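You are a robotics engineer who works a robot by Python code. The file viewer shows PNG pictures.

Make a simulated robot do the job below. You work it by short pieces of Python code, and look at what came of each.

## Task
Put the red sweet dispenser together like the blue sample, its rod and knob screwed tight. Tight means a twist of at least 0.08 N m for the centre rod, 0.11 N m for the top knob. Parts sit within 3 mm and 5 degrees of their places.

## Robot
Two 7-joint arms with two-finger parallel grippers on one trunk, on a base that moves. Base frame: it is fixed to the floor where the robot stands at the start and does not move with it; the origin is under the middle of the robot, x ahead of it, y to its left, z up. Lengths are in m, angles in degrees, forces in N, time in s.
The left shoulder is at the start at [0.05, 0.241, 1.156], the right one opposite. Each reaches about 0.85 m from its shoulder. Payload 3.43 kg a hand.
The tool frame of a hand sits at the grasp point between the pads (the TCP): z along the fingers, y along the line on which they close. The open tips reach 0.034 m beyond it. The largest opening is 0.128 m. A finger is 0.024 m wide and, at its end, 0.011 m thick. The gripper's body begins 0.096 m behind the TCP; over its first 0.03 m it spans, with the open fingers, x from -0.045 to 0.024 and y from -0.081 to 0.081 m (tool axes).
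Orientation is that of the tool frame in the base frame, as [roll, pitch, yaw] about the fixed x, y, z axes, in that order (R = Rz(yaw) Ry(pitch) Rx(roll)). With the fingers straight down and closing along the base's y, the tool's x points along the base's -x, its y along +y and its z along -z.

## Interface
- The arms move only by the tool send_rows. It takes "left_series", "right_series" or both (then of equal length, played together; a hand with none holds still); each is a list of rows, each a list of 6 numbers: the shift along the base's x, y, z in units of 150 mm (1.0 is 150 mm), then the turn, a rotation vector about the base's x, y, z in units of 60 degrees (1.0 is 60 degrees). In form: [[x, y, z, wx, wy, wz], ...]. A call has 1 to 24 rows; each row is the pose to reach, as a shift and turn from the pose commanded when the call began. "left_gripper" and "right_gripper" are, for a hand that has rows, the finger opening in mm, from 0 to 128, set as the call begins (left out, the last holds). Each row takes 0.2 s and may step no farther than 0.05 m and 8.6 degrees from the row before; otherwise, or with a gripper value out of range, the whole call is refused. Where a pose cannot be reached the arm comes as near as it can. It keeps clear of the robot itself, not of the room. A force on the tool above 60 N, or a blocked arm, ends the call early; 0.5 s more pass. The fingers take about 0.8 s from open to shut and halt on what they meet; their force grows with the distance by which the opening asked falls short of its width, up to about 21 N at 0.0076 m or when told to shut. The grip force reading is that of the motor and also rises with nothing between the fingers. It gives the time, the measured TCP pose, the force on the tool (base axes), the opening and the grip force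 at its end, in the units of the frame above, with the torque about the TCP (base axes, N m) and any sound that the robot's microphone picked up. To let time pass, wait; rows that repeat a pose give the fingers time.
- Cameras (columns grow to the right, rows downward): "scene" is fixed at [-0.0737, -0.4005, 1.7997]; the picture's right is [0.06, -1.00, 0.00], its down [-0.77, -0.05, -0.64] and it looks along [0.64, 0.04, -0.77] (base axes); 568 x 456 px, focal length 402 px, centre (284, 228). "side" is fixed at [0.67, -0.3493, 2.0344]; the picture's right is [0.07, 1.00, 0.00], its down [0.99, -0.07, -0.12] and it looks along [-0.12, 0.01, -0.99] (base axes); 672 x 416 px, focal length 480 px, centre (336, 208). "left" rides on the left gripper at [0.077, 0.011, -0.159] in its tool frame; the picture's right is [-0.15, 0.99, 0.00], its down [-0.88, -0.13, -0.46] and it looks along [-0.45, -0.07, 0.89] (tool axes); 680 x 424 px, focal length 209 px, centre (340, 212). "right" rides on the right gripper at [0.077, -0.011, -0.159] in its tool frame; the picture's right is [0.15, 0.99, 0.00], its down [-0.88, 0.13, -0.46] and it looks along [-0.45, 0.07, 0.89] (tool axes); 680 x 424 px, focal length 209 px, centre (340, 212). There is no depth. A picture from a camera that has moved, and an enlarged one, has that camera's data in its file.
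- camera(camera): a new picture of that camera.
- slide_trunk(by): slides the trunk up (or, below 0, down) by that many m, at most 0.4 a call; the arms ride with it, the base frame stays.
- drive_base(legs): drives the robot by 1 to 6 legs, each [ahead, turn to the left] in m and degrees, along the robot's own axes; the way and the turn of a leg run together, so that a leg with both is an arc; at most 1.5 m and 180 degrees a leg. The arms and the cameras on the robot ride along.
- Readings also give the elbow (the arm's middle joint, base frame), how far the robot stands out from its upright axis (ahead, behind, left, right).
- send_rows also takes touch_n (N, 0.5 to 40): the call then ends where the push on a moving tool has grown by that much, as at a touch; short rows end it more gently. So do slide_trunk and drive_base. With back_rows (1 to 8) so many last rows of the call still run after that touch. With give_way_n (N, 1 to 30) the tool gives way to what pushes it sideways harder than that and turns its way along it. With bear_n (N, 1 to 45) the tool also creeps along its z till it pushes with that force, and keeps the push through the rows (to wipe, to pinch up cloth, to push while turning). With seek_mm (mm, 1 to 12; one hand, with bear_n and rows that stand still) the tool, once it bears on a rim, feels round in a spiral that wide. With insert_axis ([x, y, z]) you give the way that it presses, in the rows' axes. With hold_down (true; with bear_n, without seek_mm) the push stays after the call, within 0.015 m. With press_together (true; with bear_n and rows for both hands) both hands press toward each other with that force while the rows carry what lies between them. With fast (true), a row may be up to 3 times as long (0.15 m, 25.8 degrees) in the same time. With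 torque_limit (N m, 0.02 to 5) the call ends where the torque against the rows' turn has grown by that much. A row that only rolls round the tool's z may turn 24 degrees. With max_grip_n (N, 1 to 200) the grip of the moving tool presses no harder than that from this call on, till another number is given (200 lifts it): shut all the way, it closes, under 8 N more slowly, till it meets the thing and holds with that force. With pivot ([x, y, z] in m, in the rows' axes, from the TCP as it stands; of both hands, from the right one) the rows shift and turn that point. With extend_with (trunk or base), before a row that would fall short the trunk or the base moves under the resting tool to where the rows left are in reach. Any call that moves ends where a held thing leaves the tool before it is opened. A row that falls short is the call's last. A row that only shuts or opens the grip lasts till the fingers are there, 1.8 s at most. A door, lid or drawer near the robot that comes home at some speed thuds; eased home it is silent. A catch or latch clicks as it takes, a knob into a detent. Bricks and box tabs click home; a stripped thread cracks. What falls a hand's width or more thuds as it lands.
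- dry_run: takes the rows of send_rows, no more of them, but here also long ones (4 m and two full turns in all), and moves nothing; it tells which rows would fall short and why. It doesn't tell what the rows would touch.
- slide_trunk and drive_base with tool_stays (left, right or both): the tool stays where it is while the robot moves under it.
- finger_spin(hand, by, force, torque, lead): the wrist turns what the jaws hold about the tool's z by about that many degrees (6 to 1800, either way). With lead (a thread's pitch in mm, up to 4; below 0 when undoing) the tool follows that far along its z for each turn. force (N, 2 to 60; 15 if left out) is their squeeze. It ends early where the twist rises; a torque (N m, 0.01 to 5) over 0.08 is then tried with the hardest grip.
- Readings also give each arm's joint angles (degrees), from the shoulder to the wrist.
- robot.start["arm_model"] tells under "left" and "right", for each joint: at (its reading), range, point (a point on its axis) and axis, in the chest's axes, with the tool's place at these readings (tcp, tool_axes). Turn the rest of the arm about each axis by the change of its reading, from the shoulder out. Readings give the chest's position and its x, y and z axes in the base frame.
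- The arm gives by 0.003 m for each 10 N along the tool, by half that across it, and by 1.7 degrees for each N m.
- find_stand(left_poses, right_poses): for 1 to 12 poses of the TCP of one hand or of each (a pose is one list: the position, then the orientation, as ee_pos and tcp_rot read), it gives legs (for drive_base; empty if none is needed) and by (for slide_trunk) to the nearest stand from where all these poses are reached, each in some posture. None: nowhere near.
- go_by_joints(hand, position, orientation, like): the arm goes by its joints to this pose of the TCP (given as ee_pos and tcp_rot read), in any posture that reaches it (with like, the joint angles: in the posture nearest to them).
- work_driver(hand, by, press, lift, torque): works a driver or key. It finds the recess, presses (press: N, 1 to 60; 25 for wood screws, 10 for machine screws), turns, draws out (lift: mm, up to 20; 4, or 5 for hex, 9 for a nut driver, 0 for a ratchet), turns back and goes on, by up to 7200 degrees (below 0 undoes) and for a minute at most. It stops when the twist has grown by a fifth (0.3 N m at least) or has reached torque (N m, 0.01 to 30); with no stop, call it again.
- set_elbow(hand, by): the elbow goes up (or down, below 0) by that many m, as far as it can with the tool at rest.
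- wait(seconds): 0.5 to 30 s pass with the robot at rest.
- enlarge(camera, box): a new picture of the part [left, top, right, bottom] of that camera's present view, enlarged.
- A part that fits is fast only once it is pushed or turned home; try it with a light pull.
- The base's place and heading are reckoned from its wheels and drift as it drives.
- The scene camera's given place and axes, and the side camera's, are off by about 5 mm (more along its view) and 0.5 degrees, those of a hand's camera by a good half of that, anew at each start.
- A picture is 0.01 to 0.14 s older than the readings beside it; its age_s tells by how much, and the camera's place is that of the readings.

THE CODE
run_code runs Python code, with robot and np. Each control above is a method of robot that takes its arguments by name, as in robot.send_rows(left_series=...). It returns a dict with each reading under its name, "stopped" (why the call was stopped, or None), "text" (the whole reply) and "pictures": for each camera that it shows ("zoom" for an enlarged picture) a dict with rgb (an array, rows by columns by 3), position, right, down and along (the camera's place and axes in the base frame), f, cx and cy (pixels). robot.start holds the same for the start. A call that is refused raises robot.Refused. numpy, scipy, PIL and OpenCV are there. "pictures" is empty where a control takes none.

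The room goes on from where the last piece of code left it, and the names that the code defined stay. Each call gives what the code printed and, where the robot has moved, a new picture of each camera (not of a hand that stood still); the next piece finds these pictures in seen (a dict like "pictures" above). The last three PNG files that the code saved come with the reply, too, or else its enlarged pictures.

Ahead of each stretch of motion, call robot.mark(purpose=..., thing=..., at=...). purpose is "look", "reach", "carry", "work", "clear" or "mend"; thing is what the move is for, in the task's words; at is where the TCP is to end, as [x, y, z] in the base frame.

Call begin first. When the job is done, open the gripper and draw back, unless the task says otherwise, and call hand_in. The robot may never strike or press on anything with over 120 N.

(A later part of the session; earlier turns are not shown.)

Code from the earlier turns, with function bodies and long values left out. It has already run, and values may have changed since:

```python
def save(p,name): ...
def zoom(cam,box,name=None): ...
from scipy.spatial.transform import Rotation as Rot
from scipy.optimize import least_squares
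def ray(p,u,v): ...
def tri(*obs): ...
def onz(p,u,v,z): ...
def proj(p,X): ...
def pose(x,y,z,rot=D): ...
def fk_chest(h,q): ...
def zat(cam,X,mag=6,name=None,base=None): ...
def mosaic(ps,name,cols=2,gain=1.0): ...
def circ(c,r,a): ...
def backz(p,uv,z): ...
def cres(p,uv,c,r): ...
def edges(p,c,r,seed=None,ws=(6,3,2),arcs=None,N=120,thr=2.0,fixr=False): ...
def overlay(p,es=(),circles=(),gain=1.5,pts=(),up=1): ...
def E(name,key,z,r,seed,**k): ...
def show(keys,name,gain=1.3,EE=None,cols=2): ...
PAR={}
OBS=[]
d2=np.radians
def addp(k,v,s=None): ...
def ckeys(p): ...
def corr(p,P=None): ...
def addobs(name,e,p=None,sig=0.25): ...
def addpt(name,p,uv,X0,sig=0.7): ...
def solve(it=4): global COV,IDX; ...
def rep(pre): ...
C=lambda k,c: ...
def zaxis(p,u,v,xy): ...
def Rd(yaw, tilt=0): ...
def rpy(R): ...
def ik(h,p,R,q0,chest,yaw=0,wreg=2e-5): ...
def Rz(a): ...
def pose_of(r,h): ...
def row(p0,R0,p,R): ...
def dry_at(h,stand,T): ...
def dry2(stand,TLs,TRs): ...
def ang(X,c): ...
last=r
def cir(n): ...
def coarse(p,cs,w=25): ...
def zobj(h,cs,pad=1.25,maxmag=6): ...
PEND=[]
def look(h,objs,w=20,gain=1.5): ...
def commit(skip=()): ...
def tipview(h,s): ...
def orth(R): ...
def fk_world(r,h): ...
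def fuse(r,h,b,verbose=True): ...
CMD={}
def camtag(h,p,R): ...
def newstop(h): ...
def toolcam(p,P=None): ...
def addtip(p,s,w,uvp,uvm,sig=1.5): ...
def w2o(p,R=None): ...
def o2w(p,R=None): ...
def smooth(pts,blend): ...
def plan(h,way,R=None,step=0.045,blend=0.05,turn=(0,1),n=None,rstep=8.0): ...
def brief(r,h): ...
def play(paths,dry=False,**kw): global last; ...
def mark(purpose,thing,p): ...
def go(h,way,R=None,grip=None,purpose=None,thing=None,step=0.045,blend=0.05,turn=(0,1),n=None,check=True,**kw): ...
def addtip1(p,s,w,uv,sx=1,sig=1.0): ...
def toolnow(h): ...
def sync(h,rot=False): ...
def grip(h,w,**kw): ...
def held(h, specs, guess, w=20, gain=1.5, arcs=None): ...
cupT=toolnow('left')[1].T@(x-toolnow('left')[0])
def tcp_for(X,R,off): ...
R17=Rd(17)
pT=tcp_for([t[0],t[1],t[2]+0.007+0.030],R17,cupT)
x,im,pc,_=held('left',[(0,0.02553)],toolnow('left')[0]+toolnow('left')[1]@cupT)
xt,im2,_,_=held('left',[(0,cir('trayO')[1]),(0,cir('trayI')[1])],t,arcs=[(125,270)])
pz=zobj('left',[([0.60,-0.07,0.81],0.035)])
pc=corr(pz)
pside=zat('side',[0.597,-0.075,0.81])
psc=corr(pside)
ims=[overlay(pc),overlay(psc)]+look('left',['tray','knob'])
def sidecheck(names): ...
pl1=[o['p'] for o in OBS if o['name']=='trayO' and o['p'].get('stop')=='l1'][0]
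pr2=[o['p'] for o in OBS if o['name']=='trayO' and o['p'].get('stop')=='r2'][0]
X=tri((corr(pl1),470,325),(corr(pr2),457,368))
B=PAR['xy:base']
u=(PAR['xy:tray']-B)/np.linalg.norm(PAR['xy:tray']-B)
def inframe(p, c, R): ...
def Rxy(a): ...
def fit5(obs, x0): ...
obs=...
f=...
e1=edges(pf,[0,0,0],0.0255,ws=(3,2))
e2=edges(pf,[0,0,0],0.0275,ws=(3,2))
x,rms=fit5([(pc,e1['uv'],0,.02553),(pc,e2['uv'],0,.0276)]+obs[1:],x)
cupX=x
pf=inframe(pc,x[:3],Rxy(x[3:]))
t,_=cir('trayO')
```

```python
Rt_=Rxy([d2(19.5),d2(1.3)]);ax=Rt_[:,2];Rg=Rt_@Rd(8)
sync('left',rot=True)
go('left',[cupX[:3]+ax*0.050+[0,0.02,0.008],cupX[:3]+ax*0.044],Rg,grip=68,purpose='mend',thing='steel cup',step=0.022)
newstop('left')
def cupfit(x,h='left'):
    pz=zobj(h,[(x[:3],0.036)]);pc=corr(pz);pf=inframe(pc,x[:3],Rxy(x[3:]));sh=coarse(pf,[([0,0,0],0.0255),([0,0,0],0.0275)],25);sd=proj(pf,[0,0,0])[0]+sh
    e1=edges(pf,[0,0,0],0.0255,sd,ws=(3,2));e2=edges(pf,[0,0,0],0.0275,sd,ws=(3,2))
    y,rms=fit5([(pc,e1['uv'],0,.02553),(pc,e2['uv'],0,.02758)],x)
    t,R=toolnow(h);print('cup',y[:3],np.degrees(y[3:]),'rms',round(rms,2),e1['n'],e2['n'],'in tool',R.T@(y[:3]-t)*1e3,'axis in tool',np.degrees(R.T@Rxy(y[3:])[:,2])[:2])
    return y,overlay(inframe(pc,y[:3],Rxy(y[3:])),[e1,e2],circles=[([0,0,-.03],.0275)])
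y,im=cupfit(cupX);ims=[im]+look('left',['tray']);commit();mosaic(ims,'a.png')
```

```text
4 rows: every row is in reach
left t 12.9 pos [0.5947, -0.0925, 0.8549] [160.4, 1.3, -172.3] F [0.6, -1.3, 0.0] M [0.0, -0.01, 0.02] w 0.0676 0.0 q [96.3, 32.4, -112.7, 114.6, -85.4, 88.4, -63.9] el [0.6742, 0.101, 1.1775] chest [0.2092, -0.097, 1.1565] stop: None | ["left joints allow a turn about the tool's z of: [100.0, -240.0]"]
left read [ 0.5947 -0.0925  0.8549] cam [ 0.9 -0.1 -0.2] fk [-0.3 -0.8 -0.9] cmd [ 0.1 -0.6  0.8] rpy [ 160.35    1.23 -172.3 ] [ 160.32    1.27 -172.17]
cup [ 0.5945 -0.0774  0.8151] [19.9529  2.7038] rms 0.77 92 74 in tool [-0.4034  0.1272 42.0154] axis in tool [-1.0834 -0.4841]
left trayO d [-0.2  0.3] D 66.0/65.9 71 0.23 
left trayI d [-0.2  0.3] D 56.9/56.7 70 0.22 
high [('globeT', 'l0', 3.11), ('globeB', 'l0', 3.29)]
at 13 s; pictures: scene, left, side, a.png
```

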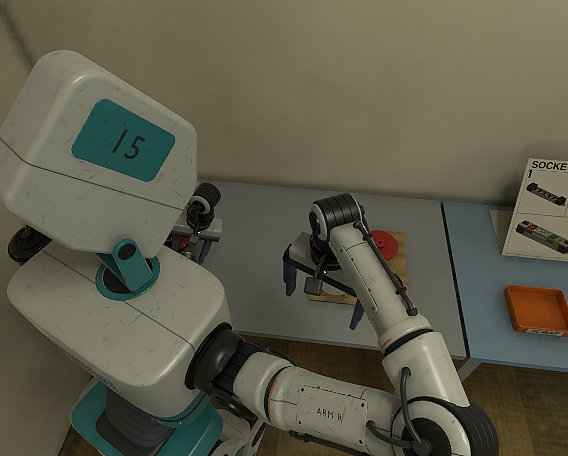

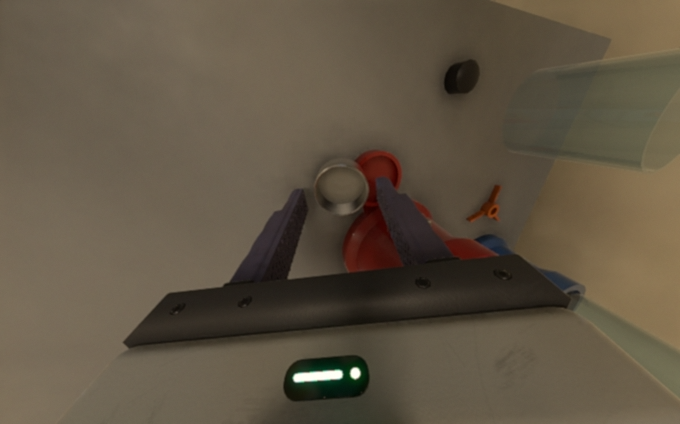

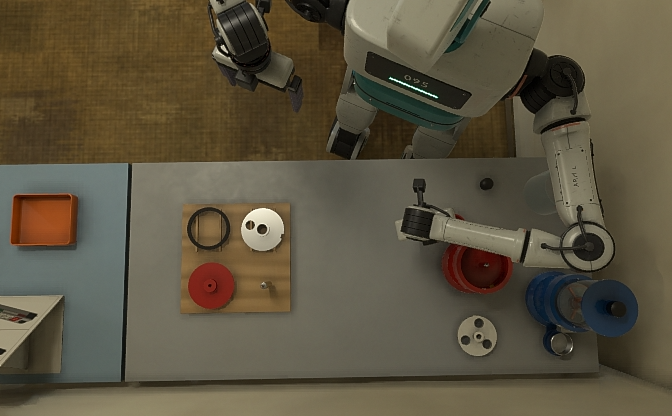

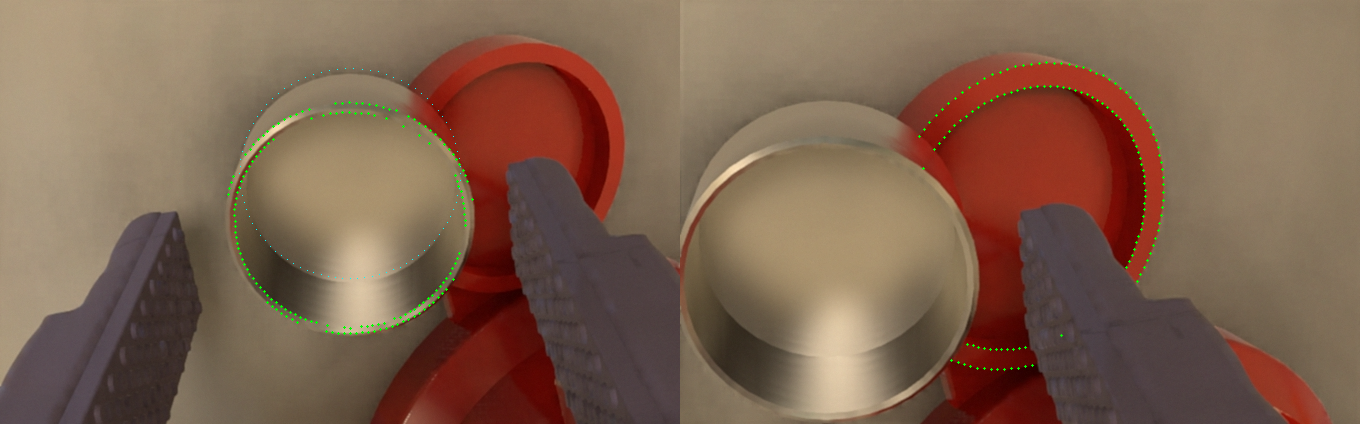

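```python
def cmdw(h): return o2w(*CMD[h])
p,R=cmdw('left')
go('left',[p+R@[-0.0005,0,0.0285]],purpose='mend',thing='steel cup',step=0.012,touch_n=6)
grip('left',0)
newstop('left')
y,im=cupfit(cupX);ims=[im]+look('left',['tray']);commit();mosaic(ims,'a.png')
```

```text
4 rows: every row is in reach
left t 14.4 pos [0.5945, -0.0829, 0.8293] [160.8, 1.4, -172.3] F [-0.6, 0.1, -0.4] M [-0.03, 0.02, 0.03] w 0.0676 0.1 q [93.7, 33.6, -114.8, 115.0, -89.4, 86.0, -63.8] el [0.677, 0.1044, 1.1664] chest [0.2092, -0.0968, 1.1565] stop: None | ["left joints allow a turn about the tool's z of: [100.0, -230.0]"]
left t 15.5 pos [0.5944, -0.083, 0.8295] [160.8, 1.4, -172.3] F [-0.1, -0.2, 0.2] M [-0.03, 0.02, 0.02] w 0.0543 20.6 q [93.7, 33.6, -114.8, 115.0, -89.4, 86.0, -63.8] el [0.677, 0.1044, 1.1664] chest [0.2092, -0.0968, 1.1565] stop: None | ['left_mean force: [0.01, -0.13, -0.32]', 'right_mean force: [0.04, 0.07, -0.22]', "left joints allow a turn about the tool's z of: [100.0, -230.0]"]
left read [ 0.5944 -0.083   0.8295] cam [2.4 1.4 0.4] fk [ 0.7 -0.2 -0.8] cmd [ 0.3 -0.5 -0.6] rpy [ 160.68    1.37 -172.3 ] [ 160.67    1.4  -172.21]
cup [ 0.5946 -0.0772  0.8156] [19.8945  1.9743] rms 0.65 95 68 in tool [ 0.606  -0.2373 14.5041] axis in tool [-0.5118 -0.6558]
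left trayO d [0.1 0.1] D 66.1/65.9 64 0.22 
left trayI d [0.1 0.1] D 56.9/56.7 63 0.25 
high [('globeT', 'l0', 3.11), ('globeB', 'l0', 3.29)]
at 16 s; pictures: scene, left, side, a.png
```

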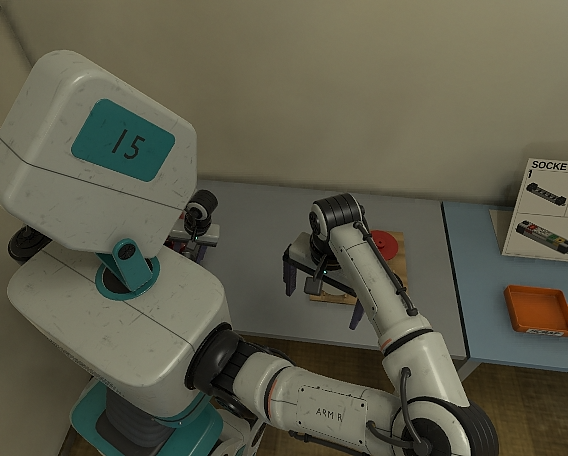

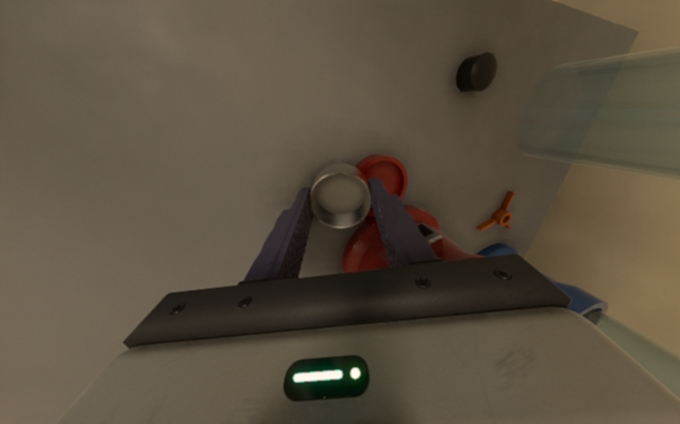

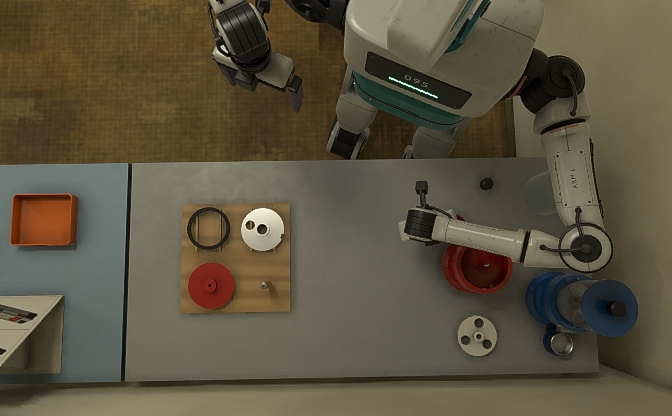

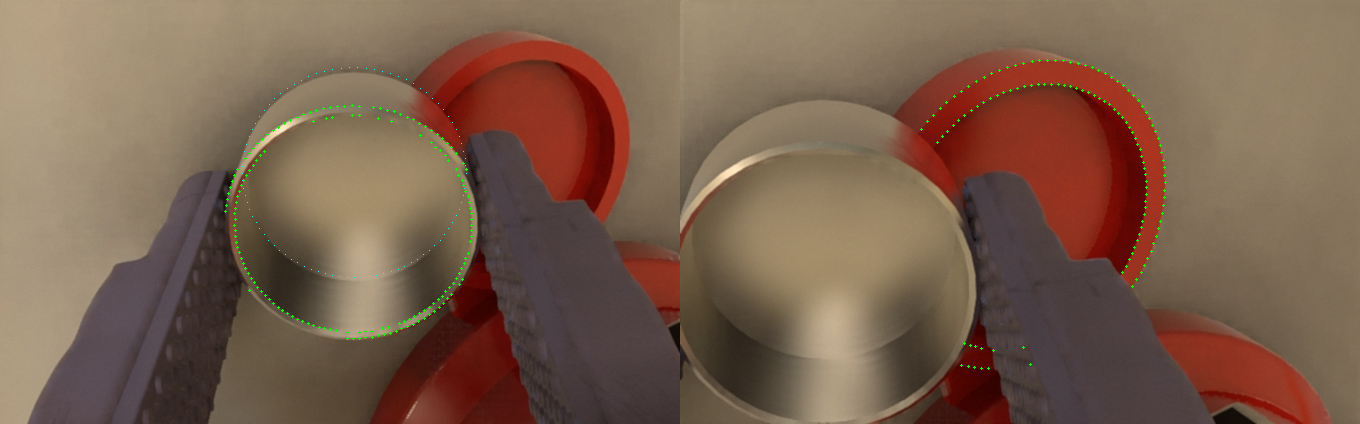

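```python
t,_=cir('trayO');cupT=np.array([0.0002,-0.0002,0.0148]);R8=Rd(10)
ref_cup=zoom('left',[284,160,397,231])
pT=tcp_for(t+[0,0,0.035],R8,cupT);p,R=cmdw('left')
go('left',[p+[0,0,0.032],pT+[0,-0.006,0.018],pT],R8,purpose='carry',thing='steel cup',step=0.016,turn=(0.1,0.75),blend=0.025)
newstop('left')
now=zoom('left',[284,160,397,231])
tt,RR=toolnow('left');y,im=cupfit(np.r_[tt+RR@cupT,0,0]);ims=[im]+look('left',['tray'],w=10);mosaic(ims+[overlay(ref_cup),overlay(now)],'a.png')
```

```text
8 rows: every row is in reach
left t 17.5 pos [0.596, -0.025, 0.843] [179.7, 0.0, -170.3] F [-0.5, 0.6, -0.2] M [-0.01, 0.0, -0.01] w 0.0543 20.7 q [97.2, 63.4, -116.4, 135.0, -101.8, 73.9, -69.9] el [0.6289, 0.2619, 1.1681] chest [0.2095, -0.0963, 1.1554] stop: None | ["left joints allow a turn about the tool's z of: [100.0, -240.0]"]
left read [ 0.596 -0.025  0.843] cam [ 0.4 -0.5 -0. ] fk [-1.  -0.1 -1.2] cmd [-0.8 -0.3 -0. ] rpy [ 179.77   -0.12 -170.2 ] [ 179.71   -0.21 -170.23]
cup [ 0.5955 -0.0243  0.8276] [0.5111 0.1627] rms 1.49 86 83 in tool [ 0.4814 -0.2875 15.0622] axis in tool [ 0.0508 -0.3006]
left trayO d [-0.2 -0.2] D 65.8/65.9 60 0.28 
left trayI d [-0.  -0.2] D 56.9/56.7 58 0.32
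at 18 s; pictures: scene, left, side, a.png
```

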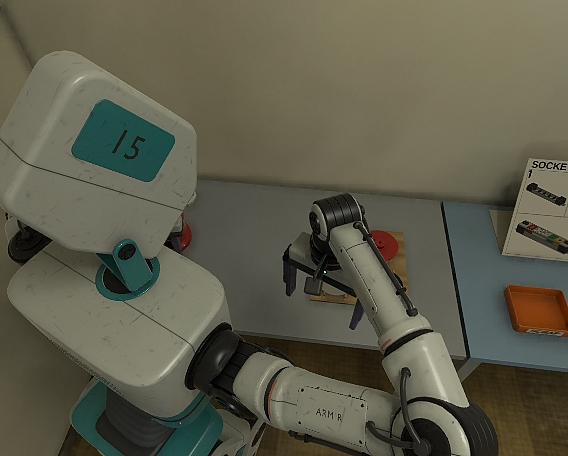

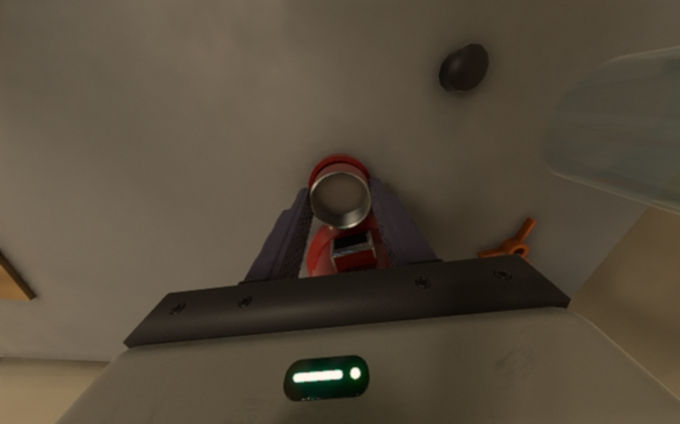

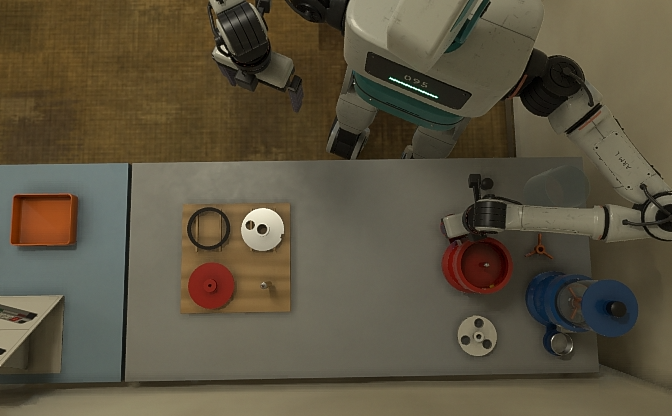

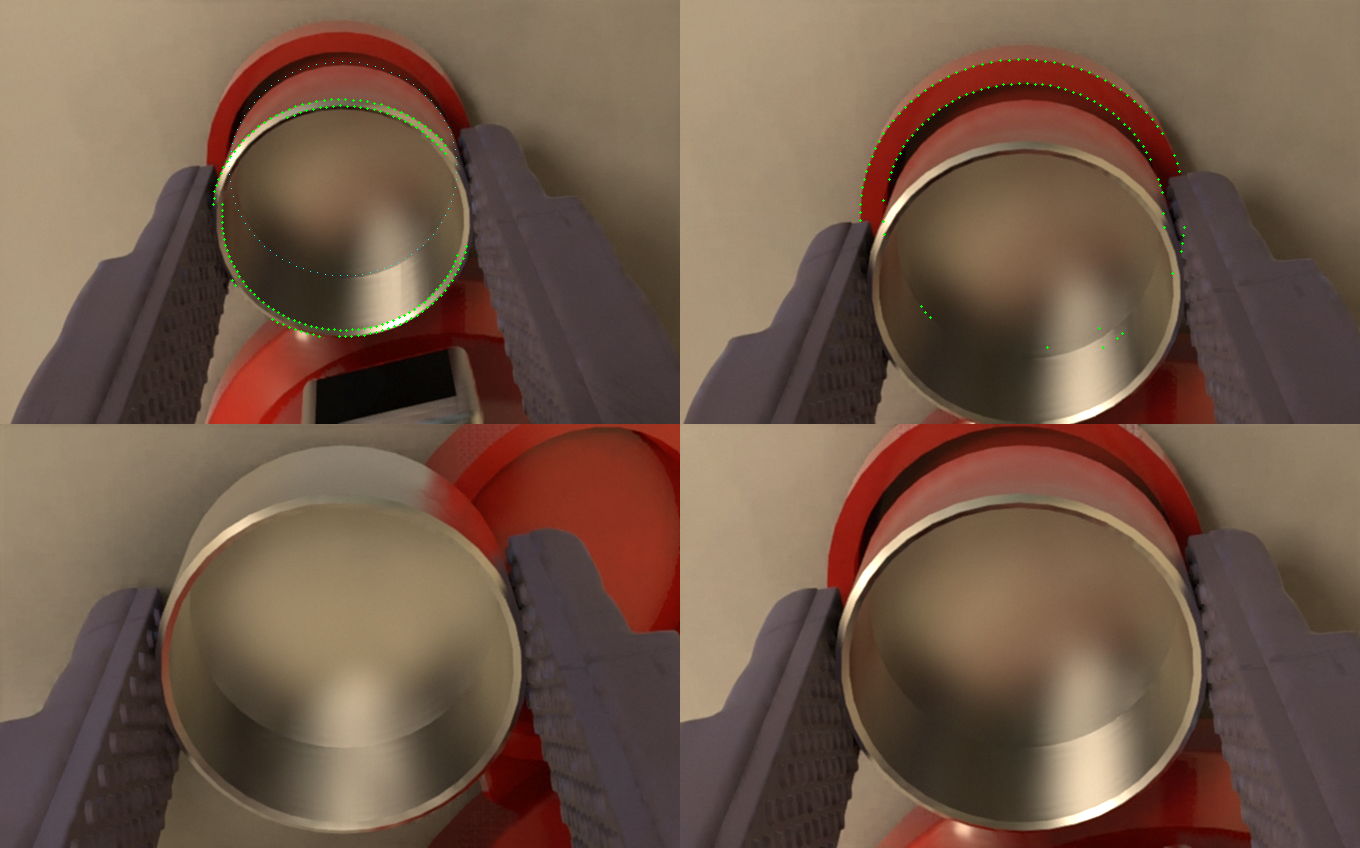

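```python
commit()
p,R=cmdw('left')
go('left',[p+[-0.0003,-0.0002,-0.0155]],purpose='carry',thing='steel cup',step=0.004,touch_n=3)
newstop('left')
tt,RR=toolnow('left');y,im=cupfit(np.r_[tt+RR@cupT,0,0]);ims=[im]+look('left',['tray'],w=10);mosaic(ims,'a.png')
```

```text
high [('globeT', 'l0', 3.11), ('globeB', 'l0', 3.29)]
6 rows: every row is in reach
left t 19.4 pos [0.5943, -0.0244, 0.8283] [-179.7, -0.1, -170.2] F [-0.1, -0.2, 0.4] M [0.0, -0.04, 0.0] w 0.0541 20.5 q [95.0, 63.3, -117.2, 134.4, -104.7, 72.0, -69.4] el [0.6289, 0.26, 1.1588] chest [0.2095, -0.0963, 1.1554] stop: stopped in row 6 (left hand): the force on the tool changed by as much as was asked; the commanded pose now lies on the row's line, as far along as the tool got | ["left joints allow a turn about the tool's z of: [100.0, -240.0]", "stopped in row 6 (left hand): the force on the tool changed by as much as was asked; the commanded pose now lies on the row's line, as far along as the tool got"]
left read [ 0.5943 -0.0244  0.8283] cam [ 0.  -0.3 -0.2] fk [ 0.8 -1.  -0.3] cmd [0. 0. 0.] rpy [-179.8    -0.33 -170.27] [-179.69   -0.15 -170.08]
cup [ 0.5941 -0.024   0.8133] [0.0995 0.4598] rms 1.5 86 75 in tool [ 0.5651 -0.2581 14.8645] axis in tool [-0.1091 -0.3818]
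left trayO d [-0.7  0.3] D 65.7/65.9 56 0.31 
left trayI d [-0.7  0.3] D 56.7/56.8 53 0.38
at 19 s; pictures: scene, left, side, a.png
```

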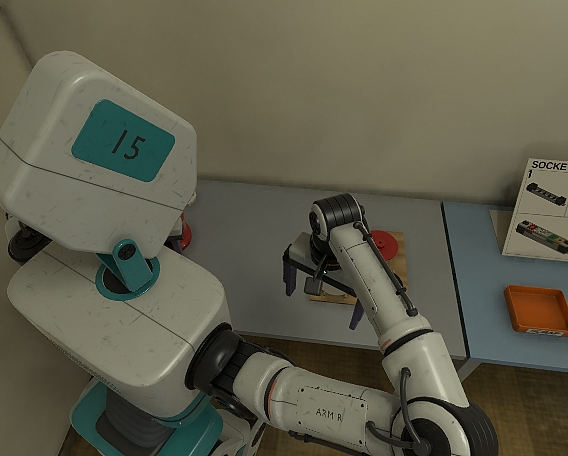

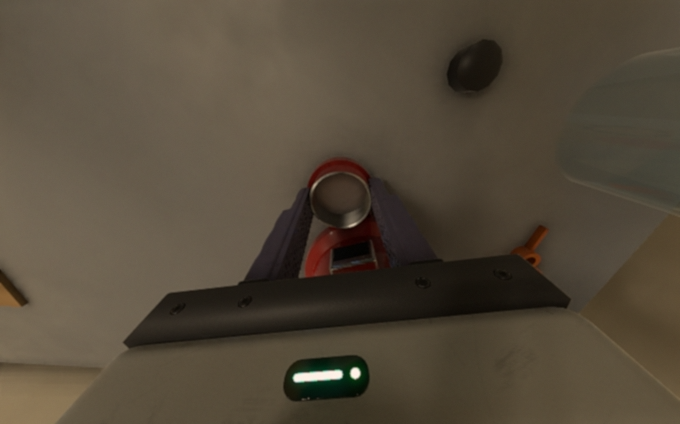

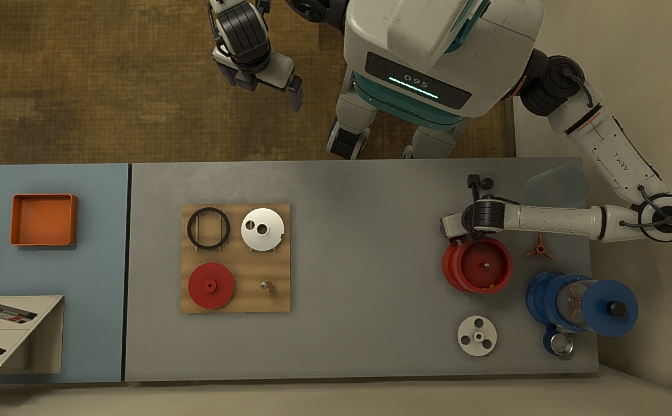

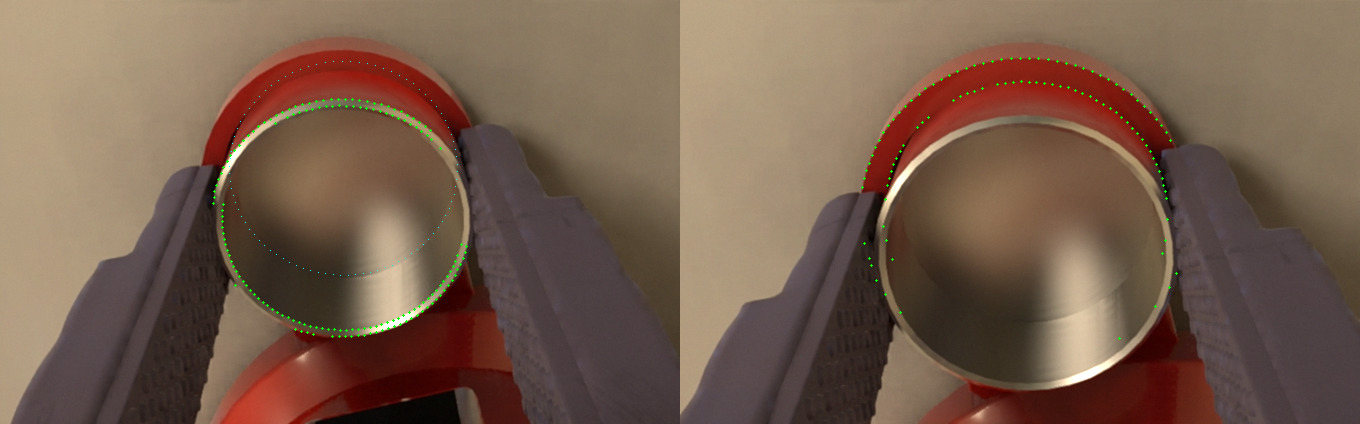

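```python
PEND.clear();sync('left')
p,R=cmdw('left');mark('clear','steel cup',p);grip('left',64)
w,_=cir('wheelH')
go('left',[[p[0]-0.003,p[1],1.005],[w[0]-0.01,w[1],1.005],[w[0],w[1],0.975]],Rd(12),purpose='reach',thing='white dosing wheel',blend=0.045)
newstop('left')
SBw=np.array([0.801,0.2155]);
ps1=zobj('left',[([*SBw,0.90],0.055)]);ps2=zobj('left',[([*SBw,0.88],0.07),([*SBw,1.0],0.06)])
ims=look('left',['wheel']);commit();mosaic(ims+[overlay(ps1,gain=2),overlay(ps2,gain=2),overlay(zat('side',[0.59,-0.04,0.81]))],'a.png')
```

```text
left t 20.1 pos [0.5943, -0.0244, 0.8283] [-179.7, -0.1, -170.2] F [0.6, 0.0, 0.3] M [0.02, -0.02, -0.03] w 0.0641 0.2 q [95.0, 63.3, -117.2, 134.4, -104.7, 72.0, -69.4] el [0.6289, 0.26, 1.1588] chest [0.2095, -0.0963, 1.1554] stop: None | ['left_mean force: [0.03, -0.28, 0.42]', 'right_mean force: [-0.36, 0.32, 0.03]', "left joints allow a turn about the tool's z of: [100.0, -240.0]"]
14 rows: every row is in reach
left t 23.4 pos [0.8772, 0.0016, 0.9757] [-179.7, 0.0, -168.3] F [-0.2, -0.1, 0.3] M [0.05, -0.03, 0.0] w 0.0641 0.0 q [105.5, 51.5, -105.3, 70.5, -79.8, 90.1, -122.7] el [0.6525, 0.2002, 1.2082] chest [0.2094, -0.0963, 1.1558] stop: None | ["left joints allow a turn about the tool's z of: [50.0, -300.0]"]
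left read [0.8772 0.0016 0.9757] cam [ 1.6 -0.1  1.9] fk [-0.5  0.1 -0. ] cmd [-1.1  1.1 -0.7] rpy [-179.63   -0.   -168.36] [-179.71    0.   -168.27]
left wheelD d [ 0.2 -0.3] D 99.0/99.0 115 0.2 
left wheelH d [ 0.2 -0.2] D 25.1/25.1 104 0.21 
left wheelB d [ 0.3 -0.3] D 13.3/13.4 120 0.13 
high [('globeT', 'l0', 3.11), ('globeB', 'l0', 3.29)]
at 23 s; pictures: scene, left, side, a.png
```

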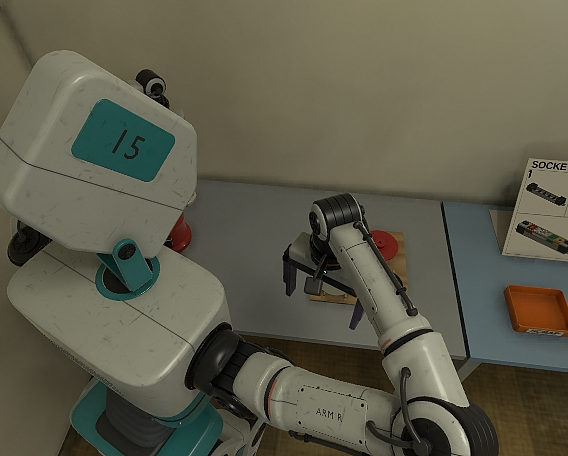

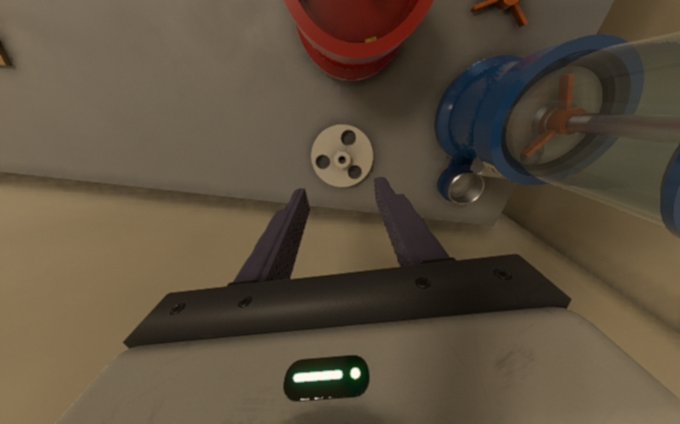

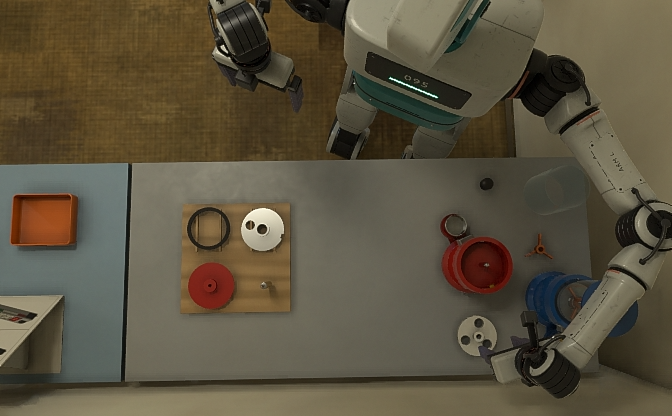

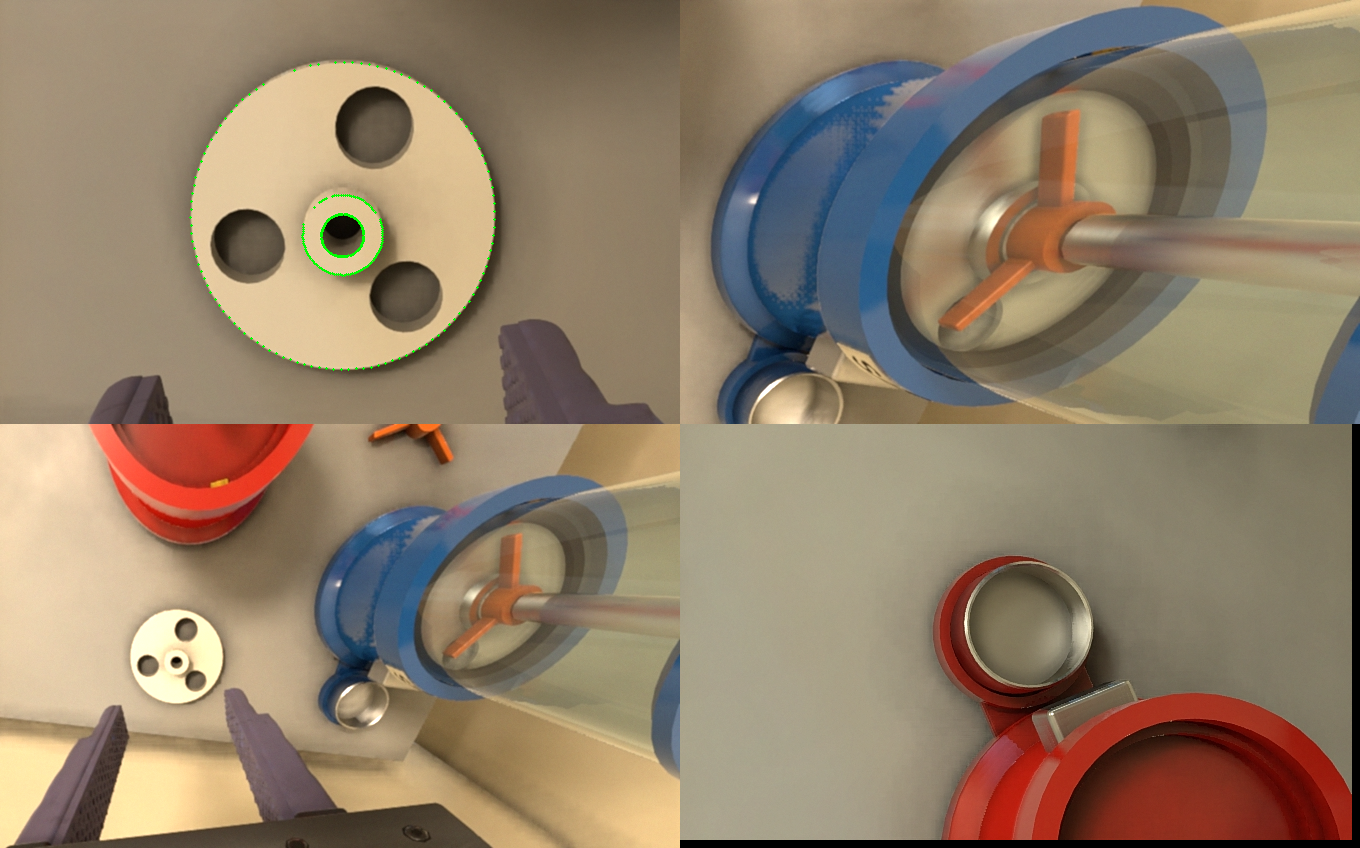

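```python
w,_=cir('wheelD')
go('left',[[w[0],w[1]-0.0003,w[2]+0.034+0.006]],grip=40,purpose='reach',thing='white dosing wheel',step=0.04)
newstop('left')
def specs(names):
    z0=cir(names[0])[0][2];return [(cir(n)[0][2]-z0,cir(n)[1]) for n in names]
SW=specs(['wheelD','wheelH','wheelB'])
x,im,_,_=held('left',SW,w);ims=look('left',['wheel']);commit();mosaic([im],'a.png')
```

```text
5 rows: every row is in reach
left t 24.9 pos [0.8765, 0.0025, 0.8312] [-179.7, 0.0, -168.3] F [-0.4, 0.1, 1.2] M [0.03, 0.0, 0.03] w 0.04 0.1 q [89.6, 50.5, -106.8, 69.1, -83.9, 73.7, -122.8] el [0.6598, 0.1979, 1.1492] chest [0.2095, -0.0963, 1.1558] stop: None | ["left joints allow a turn about the tool's z of: [50.0, -290.0]"]
left read [0.8765 0.0025 0.8312] cam [-0.6  0.8  1.1] fk [-0.1 -0.5  0.5] cmd [-0.3 -0.1  0.1] rpy [-179.76   -0.05 -168.34] [-179.75    0.07 -168.39]
held at [0.8758 0.0052 0.7907] rel tool (world axes, mm) [ -0.58   0.39 -40.89] tool axes [ 0.45  0.67 40.89] n [92, 110, 120] D [np.float64(98.68), np.float64(24.98), np.float64(13.36)] rms 0.22
left wheelD d [-0.7  0.2] D 98.7/99.0 93 0.19 
left wheelH d [-0.7  0.2] D 25.0/25.1 110 0.24 
left wheelB d [-0.6  0.2] D 13.4/13.4 120 0.14 
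high [('globeT', 'l0', 3.11), ('globeB', 'l0', 3.29)]
at 25 s; pictures: scene, left, side, a.png
```

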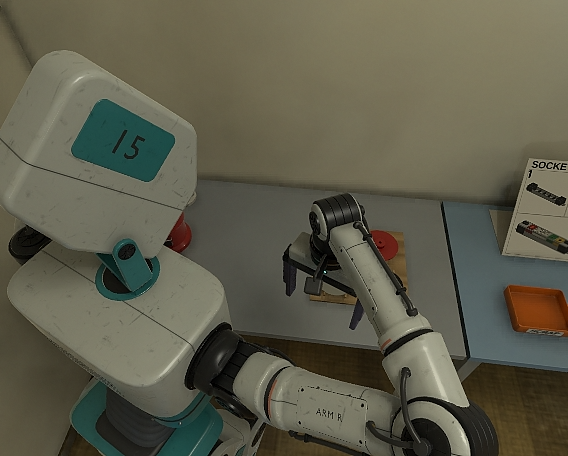

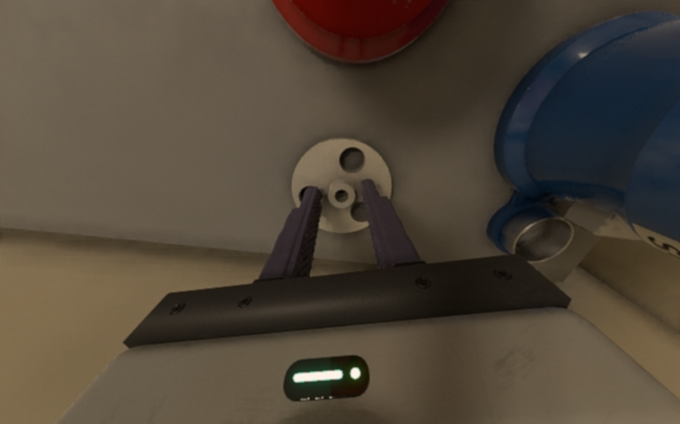

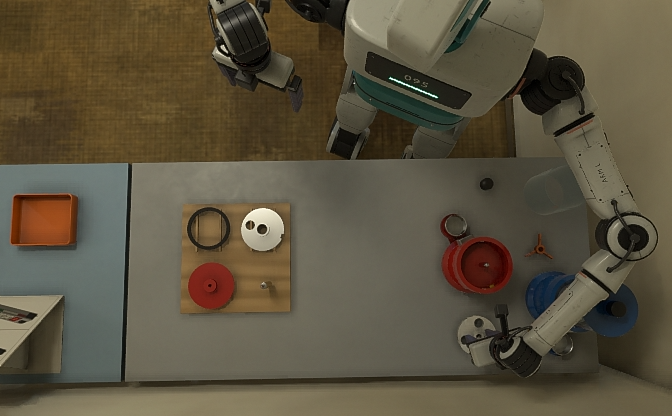

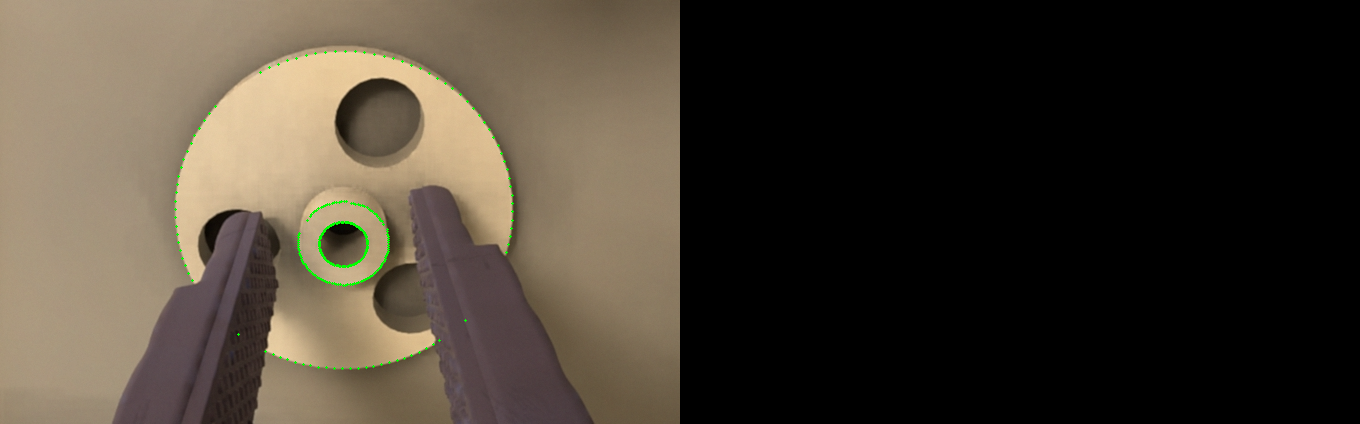

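```python
p,R=cmdw('left')
go('left',[p+[-0.0005,0.0004,-0.0095]],purpose='reach',thing='white dosing wheel',step=0.003,touch_n=2)
newstop('left')
x,im,_,_=held('left',SW,w);mosaic([im],'a.png',cols=1)
```

```text
5 rows: every row is in reach
left t 26.5 pos [0.8761, 0.0018, 0.8253] [-179.7, 0.1, -168.3] F [-0.1, -0.8, 1.1] M [0.01, -0.03, 0.0] w 0.04 0.1 q [88.7, 50.3, -106.8, 68.6, -84.0, 72.9, -122.9] el [0.6597, 0.1954, 1.1432] chest [0.2095, -0.0963, 1.1558] stop: stopped in row 5 (left hand): the force on the tool changed by as much as was asked; the commanded pose now lies on the row's line, as far along as the tool got | ["left joints allow a turn about the tool's z of: [50.0, -290.0]", "stopped in row 5 (left hand): the force on the tool changed by as much as was asked; the commanded pose now lies on the row's line, as far along as the tool got"]
left read [0.8761 0.0018 0.8253] cam [1.7 0.9 0.3] fk [ 0.4  0.9 -1.1] cmd [0. 0. 0.] rpy [-179.8    -0.04 -168.39] [-179.73    0.04 -168.24]
held at [0.876  0.0052 0.7912] rel tool (world axes, mm) [ -0.65   0.67 -33.84] tool axes [ 0.47  0.91 33.84] n [91, 103, 120] D [np.float64(98.93), np.float64(25.06), np.float64(13.4)] rms 0.24
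at 26 s; pictures: scene, left, side, a.png
```

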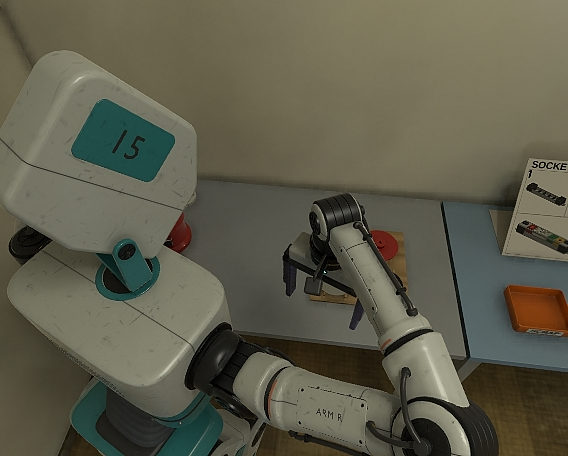

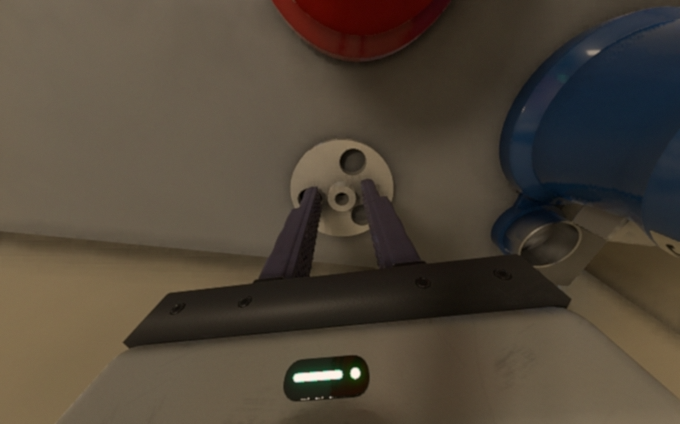

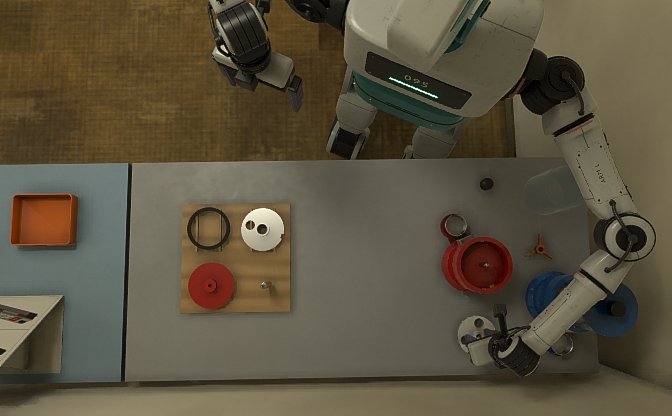

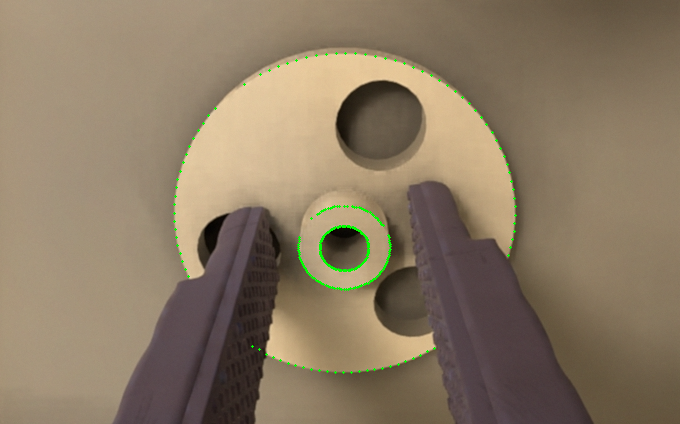

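```python
p,R=cmdw('left')
go('left',[p+[0,0.0005,0.0004]],grip=0,n=1,check=False)
newstop('left');x,im0,_,_=held('left',SW,w)
p,R=cmdw('left')
go('left',[p+[0,0,0.02]],purpose='carry',thing='white dosing wheel',step=0.008)
newstop('left');tt,RR=toolnow('left');x,im,pc,es=held('left',SW,tt+RR@[0,0,0.0343])
def fit5e(pc,es,sp,x):
    y,rms=fit5([(pc,e['uv'],dz,r) for e,(dz,r) in zip(es,sp) if e],np.r_[x,0,0]);print('5dof',y[:3],np.degrees(y[3:]),round(rms,2));return y
fit5e(pc,es,SW,x)
mosaic([im0,im],'a.png')
```

```text
left t 27.2 pos [0.8761, 0.0018, 0.8252] [-179.7, 0.1, -168.3] F [-0.4, -0.7, -0.4] M [0.02, 0.04, -0.04] w 0.0243 21.0 q [88.7, 50.3, -106.8, 68.6, -84.0, 72.9, -122.9] el [0.6597, 0.1954, 1.1432] chest [0.2095, -0.0964, 1.1558] stop: None | ["left joints allow a turn about the tool's z of: [50.0, -290.0]"]
left read [0.8761 0.0018 0.8252] cam [1.7 0.9 0.4] fk [ 0.4  0.8 -1. ] cmd [0.  0.5 0.5] rpy [-179.81   -0.03 -168.39] [-179.73    0.04 -168.24]
held at [0.8762 0.0042 0.7912] rel tool (world axes, mm) [ -0.48  -0.24 -33.74] tool axes [ 0.5  -0.02 33.74] n [89, 97, 116] D [np.float64(98.99), np.float64(25.03), np.float64(13.41)] rms 0.29
4 rows: every row is in reach
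left t 28.3 pos [0.8759, 0.0017, 0.846] [-179.7, 0.1, -168.3] F [0.6, -0.1, -0.7] M [-0.02, 0.01, -0.01] w 0.0244 20.8 q [90.8, 51.1, -106.1, 69.9, -83.9, 75.3, -122.5] el [0.6573, 0.1985, 1.1542] chest [0.2095, -0.0963, 1.1558] stop: None | ["left joints allow a turn about the tool's z of: [50.0, -290.0]"]
left read [0.8759 0.0017 0.846 ] cam [ 1.3  0.6 -0.3] fk [ 0.5  0.3 -1.1] cmd [ 0.2  0.6 -0.3] rpy [-179.72    0.05 -168.37] [-179.6     0.05 -168.26]
held at [0.876  0.0039 0.8118] rel tool (world axes, mm) [ -0.41  -0.27 -33.79] tool axes [ 0.48 -0.01 33.79] n [87, 100, 111] D [np.float64(99.33), np.float64(25.09), np.float64(13.46)] rms 0.3
5dof [0.876  0.0039 0.8118] [-0.0469  0.0432] 0.3
at 28 s; pictures: scene, left, side, a.png
```

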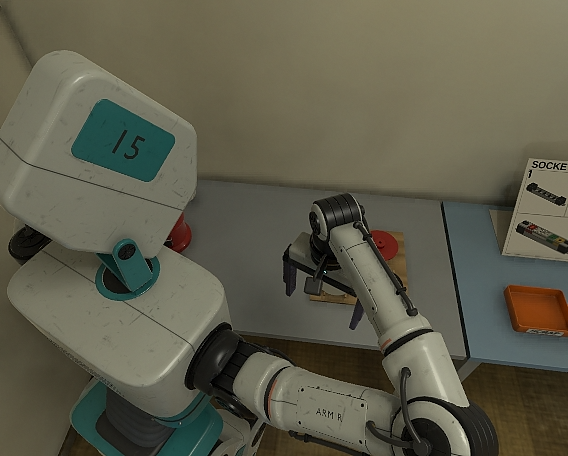

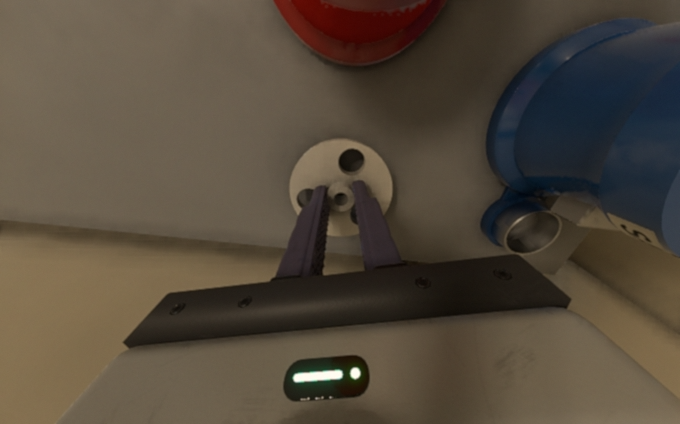

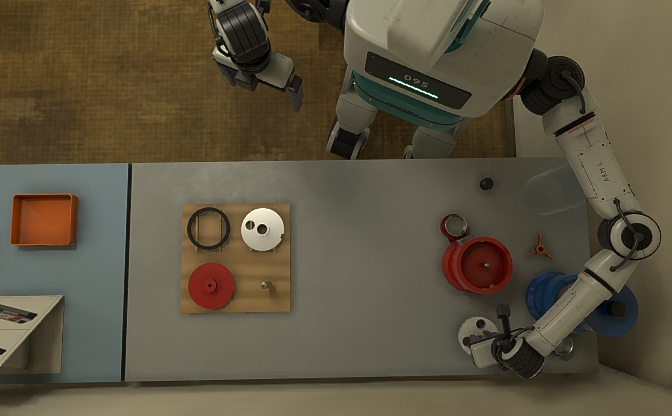

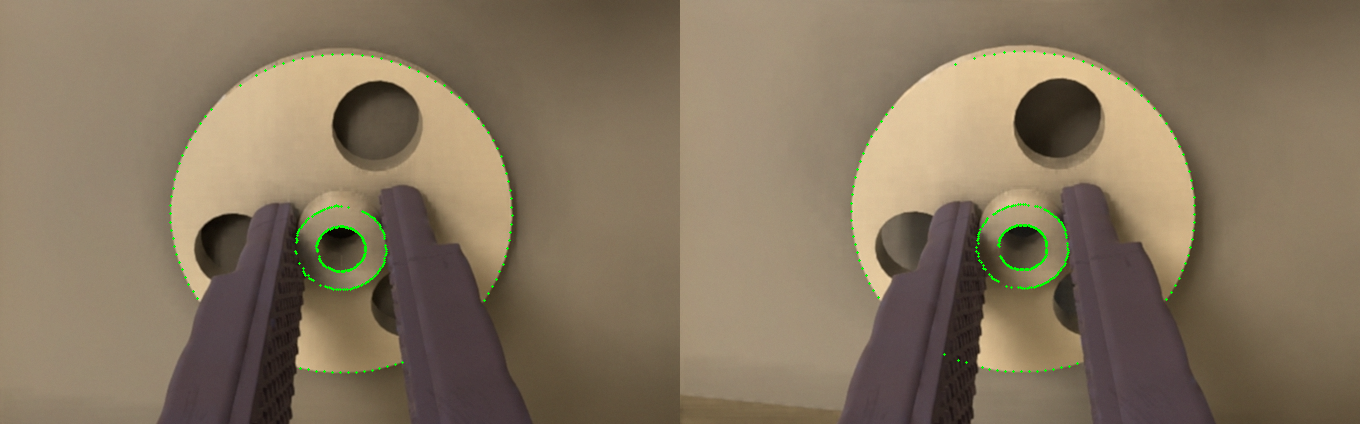

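```python
wheelT=np.array([0.00048,0,0.0338]);Bc,_=cir('rimO');Rw=Rd(-16.5)
pT=tcp_for(Bc+[0,0,0.019+0.012],Rw,wheelT);p,R=cmdw('left')
go('left',[[p[0]-0.01,p[1],1.01],[pT[0],pT[1],1.01],pT+[0,0,0.014]],Rw,purpose='carry',thing='white dosing wheel',step=0.03,blend=0.05,turn=(0.1,0.85))
newstop('left');tt,RR=toolnow('left');x,im,pc,es=held('left',SW,tt+RR@wheelT);fit5e(pc,es,SW,x)
SB_=specs(['rimO','rimI'])
xb,im2,pc2,es2=held('left',SB_,Bc,w=10);print('wheel-base',(x-xb)*1e3,Bc)
ims=look('left',['base','stir'],w=10);mosaic([im,im2]+ims,'a.png')
```

```text
15 rows: every row is in reach
left t 31.8 pos [0.6973, 0.0056, 0.9864] [179.9, -0.1, 163.2] F [-0.4, 0.1, -1.0] M [0.01, -0.03, 0.03] w 0.0244 21.2 q [108.2, 69.8, -98.5, 117.8, -80.4, 94.9, -121.0] el [0.6042, 0.2903, 1.1924] chest [0.21, -0.0951, 1.1567] stop: None | ["left joints allow a turn about the tool's z of: [50.0, -290.0]"]
left read [0.6973 0.0056 0.9864] cam [ 0.6  0.4 -0.1] fk [ 0.5  0.4 -1.4] cmd [ 0.4 -0.   0.6] rpy [179.95  -0.17 163.28] [179.86  -0.17 163.24]
held at [0.6971 0.0075 0.9521] rel tool (world axes, mm) [ -0.56   0.15 -33.8 ] tool axes [ 0.47 -0.04 33.8 ] n [80, 95, 103] D [np.float64(99.02), np.float64(25.02), np.float64(13.43)] rms 0.35
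5dof [0.697  0.0076 0.9522] [0.3348 0.1989] 0.3
held at [0.697  0.0078 0.9081] rel tool (world axes, mm) [ -0.6    0.48 -77.81] tool axes [ 0.48  0.23 77.81] n [68, 57] D [np.float64(131.76), np.float64(111.57)] rms 0.28
wheel-base [ 0.0483 -0.3328 44.0046] [0.6973 0.0073 0.9082]
left rimO d [-0.3  0.6] D 131.8/131.8 71 0.3 
left rimI d [-0.3  0.6] D 111.6/111.6 57 0.3 
left stirH d [-0.3  0.7] D 23.1/23.1 120 0.19 
left stirB d [-0.3  0.7] D 13.5/13.5 120 0.16
at 32 s; pictures: scene, left, side, a.png
```

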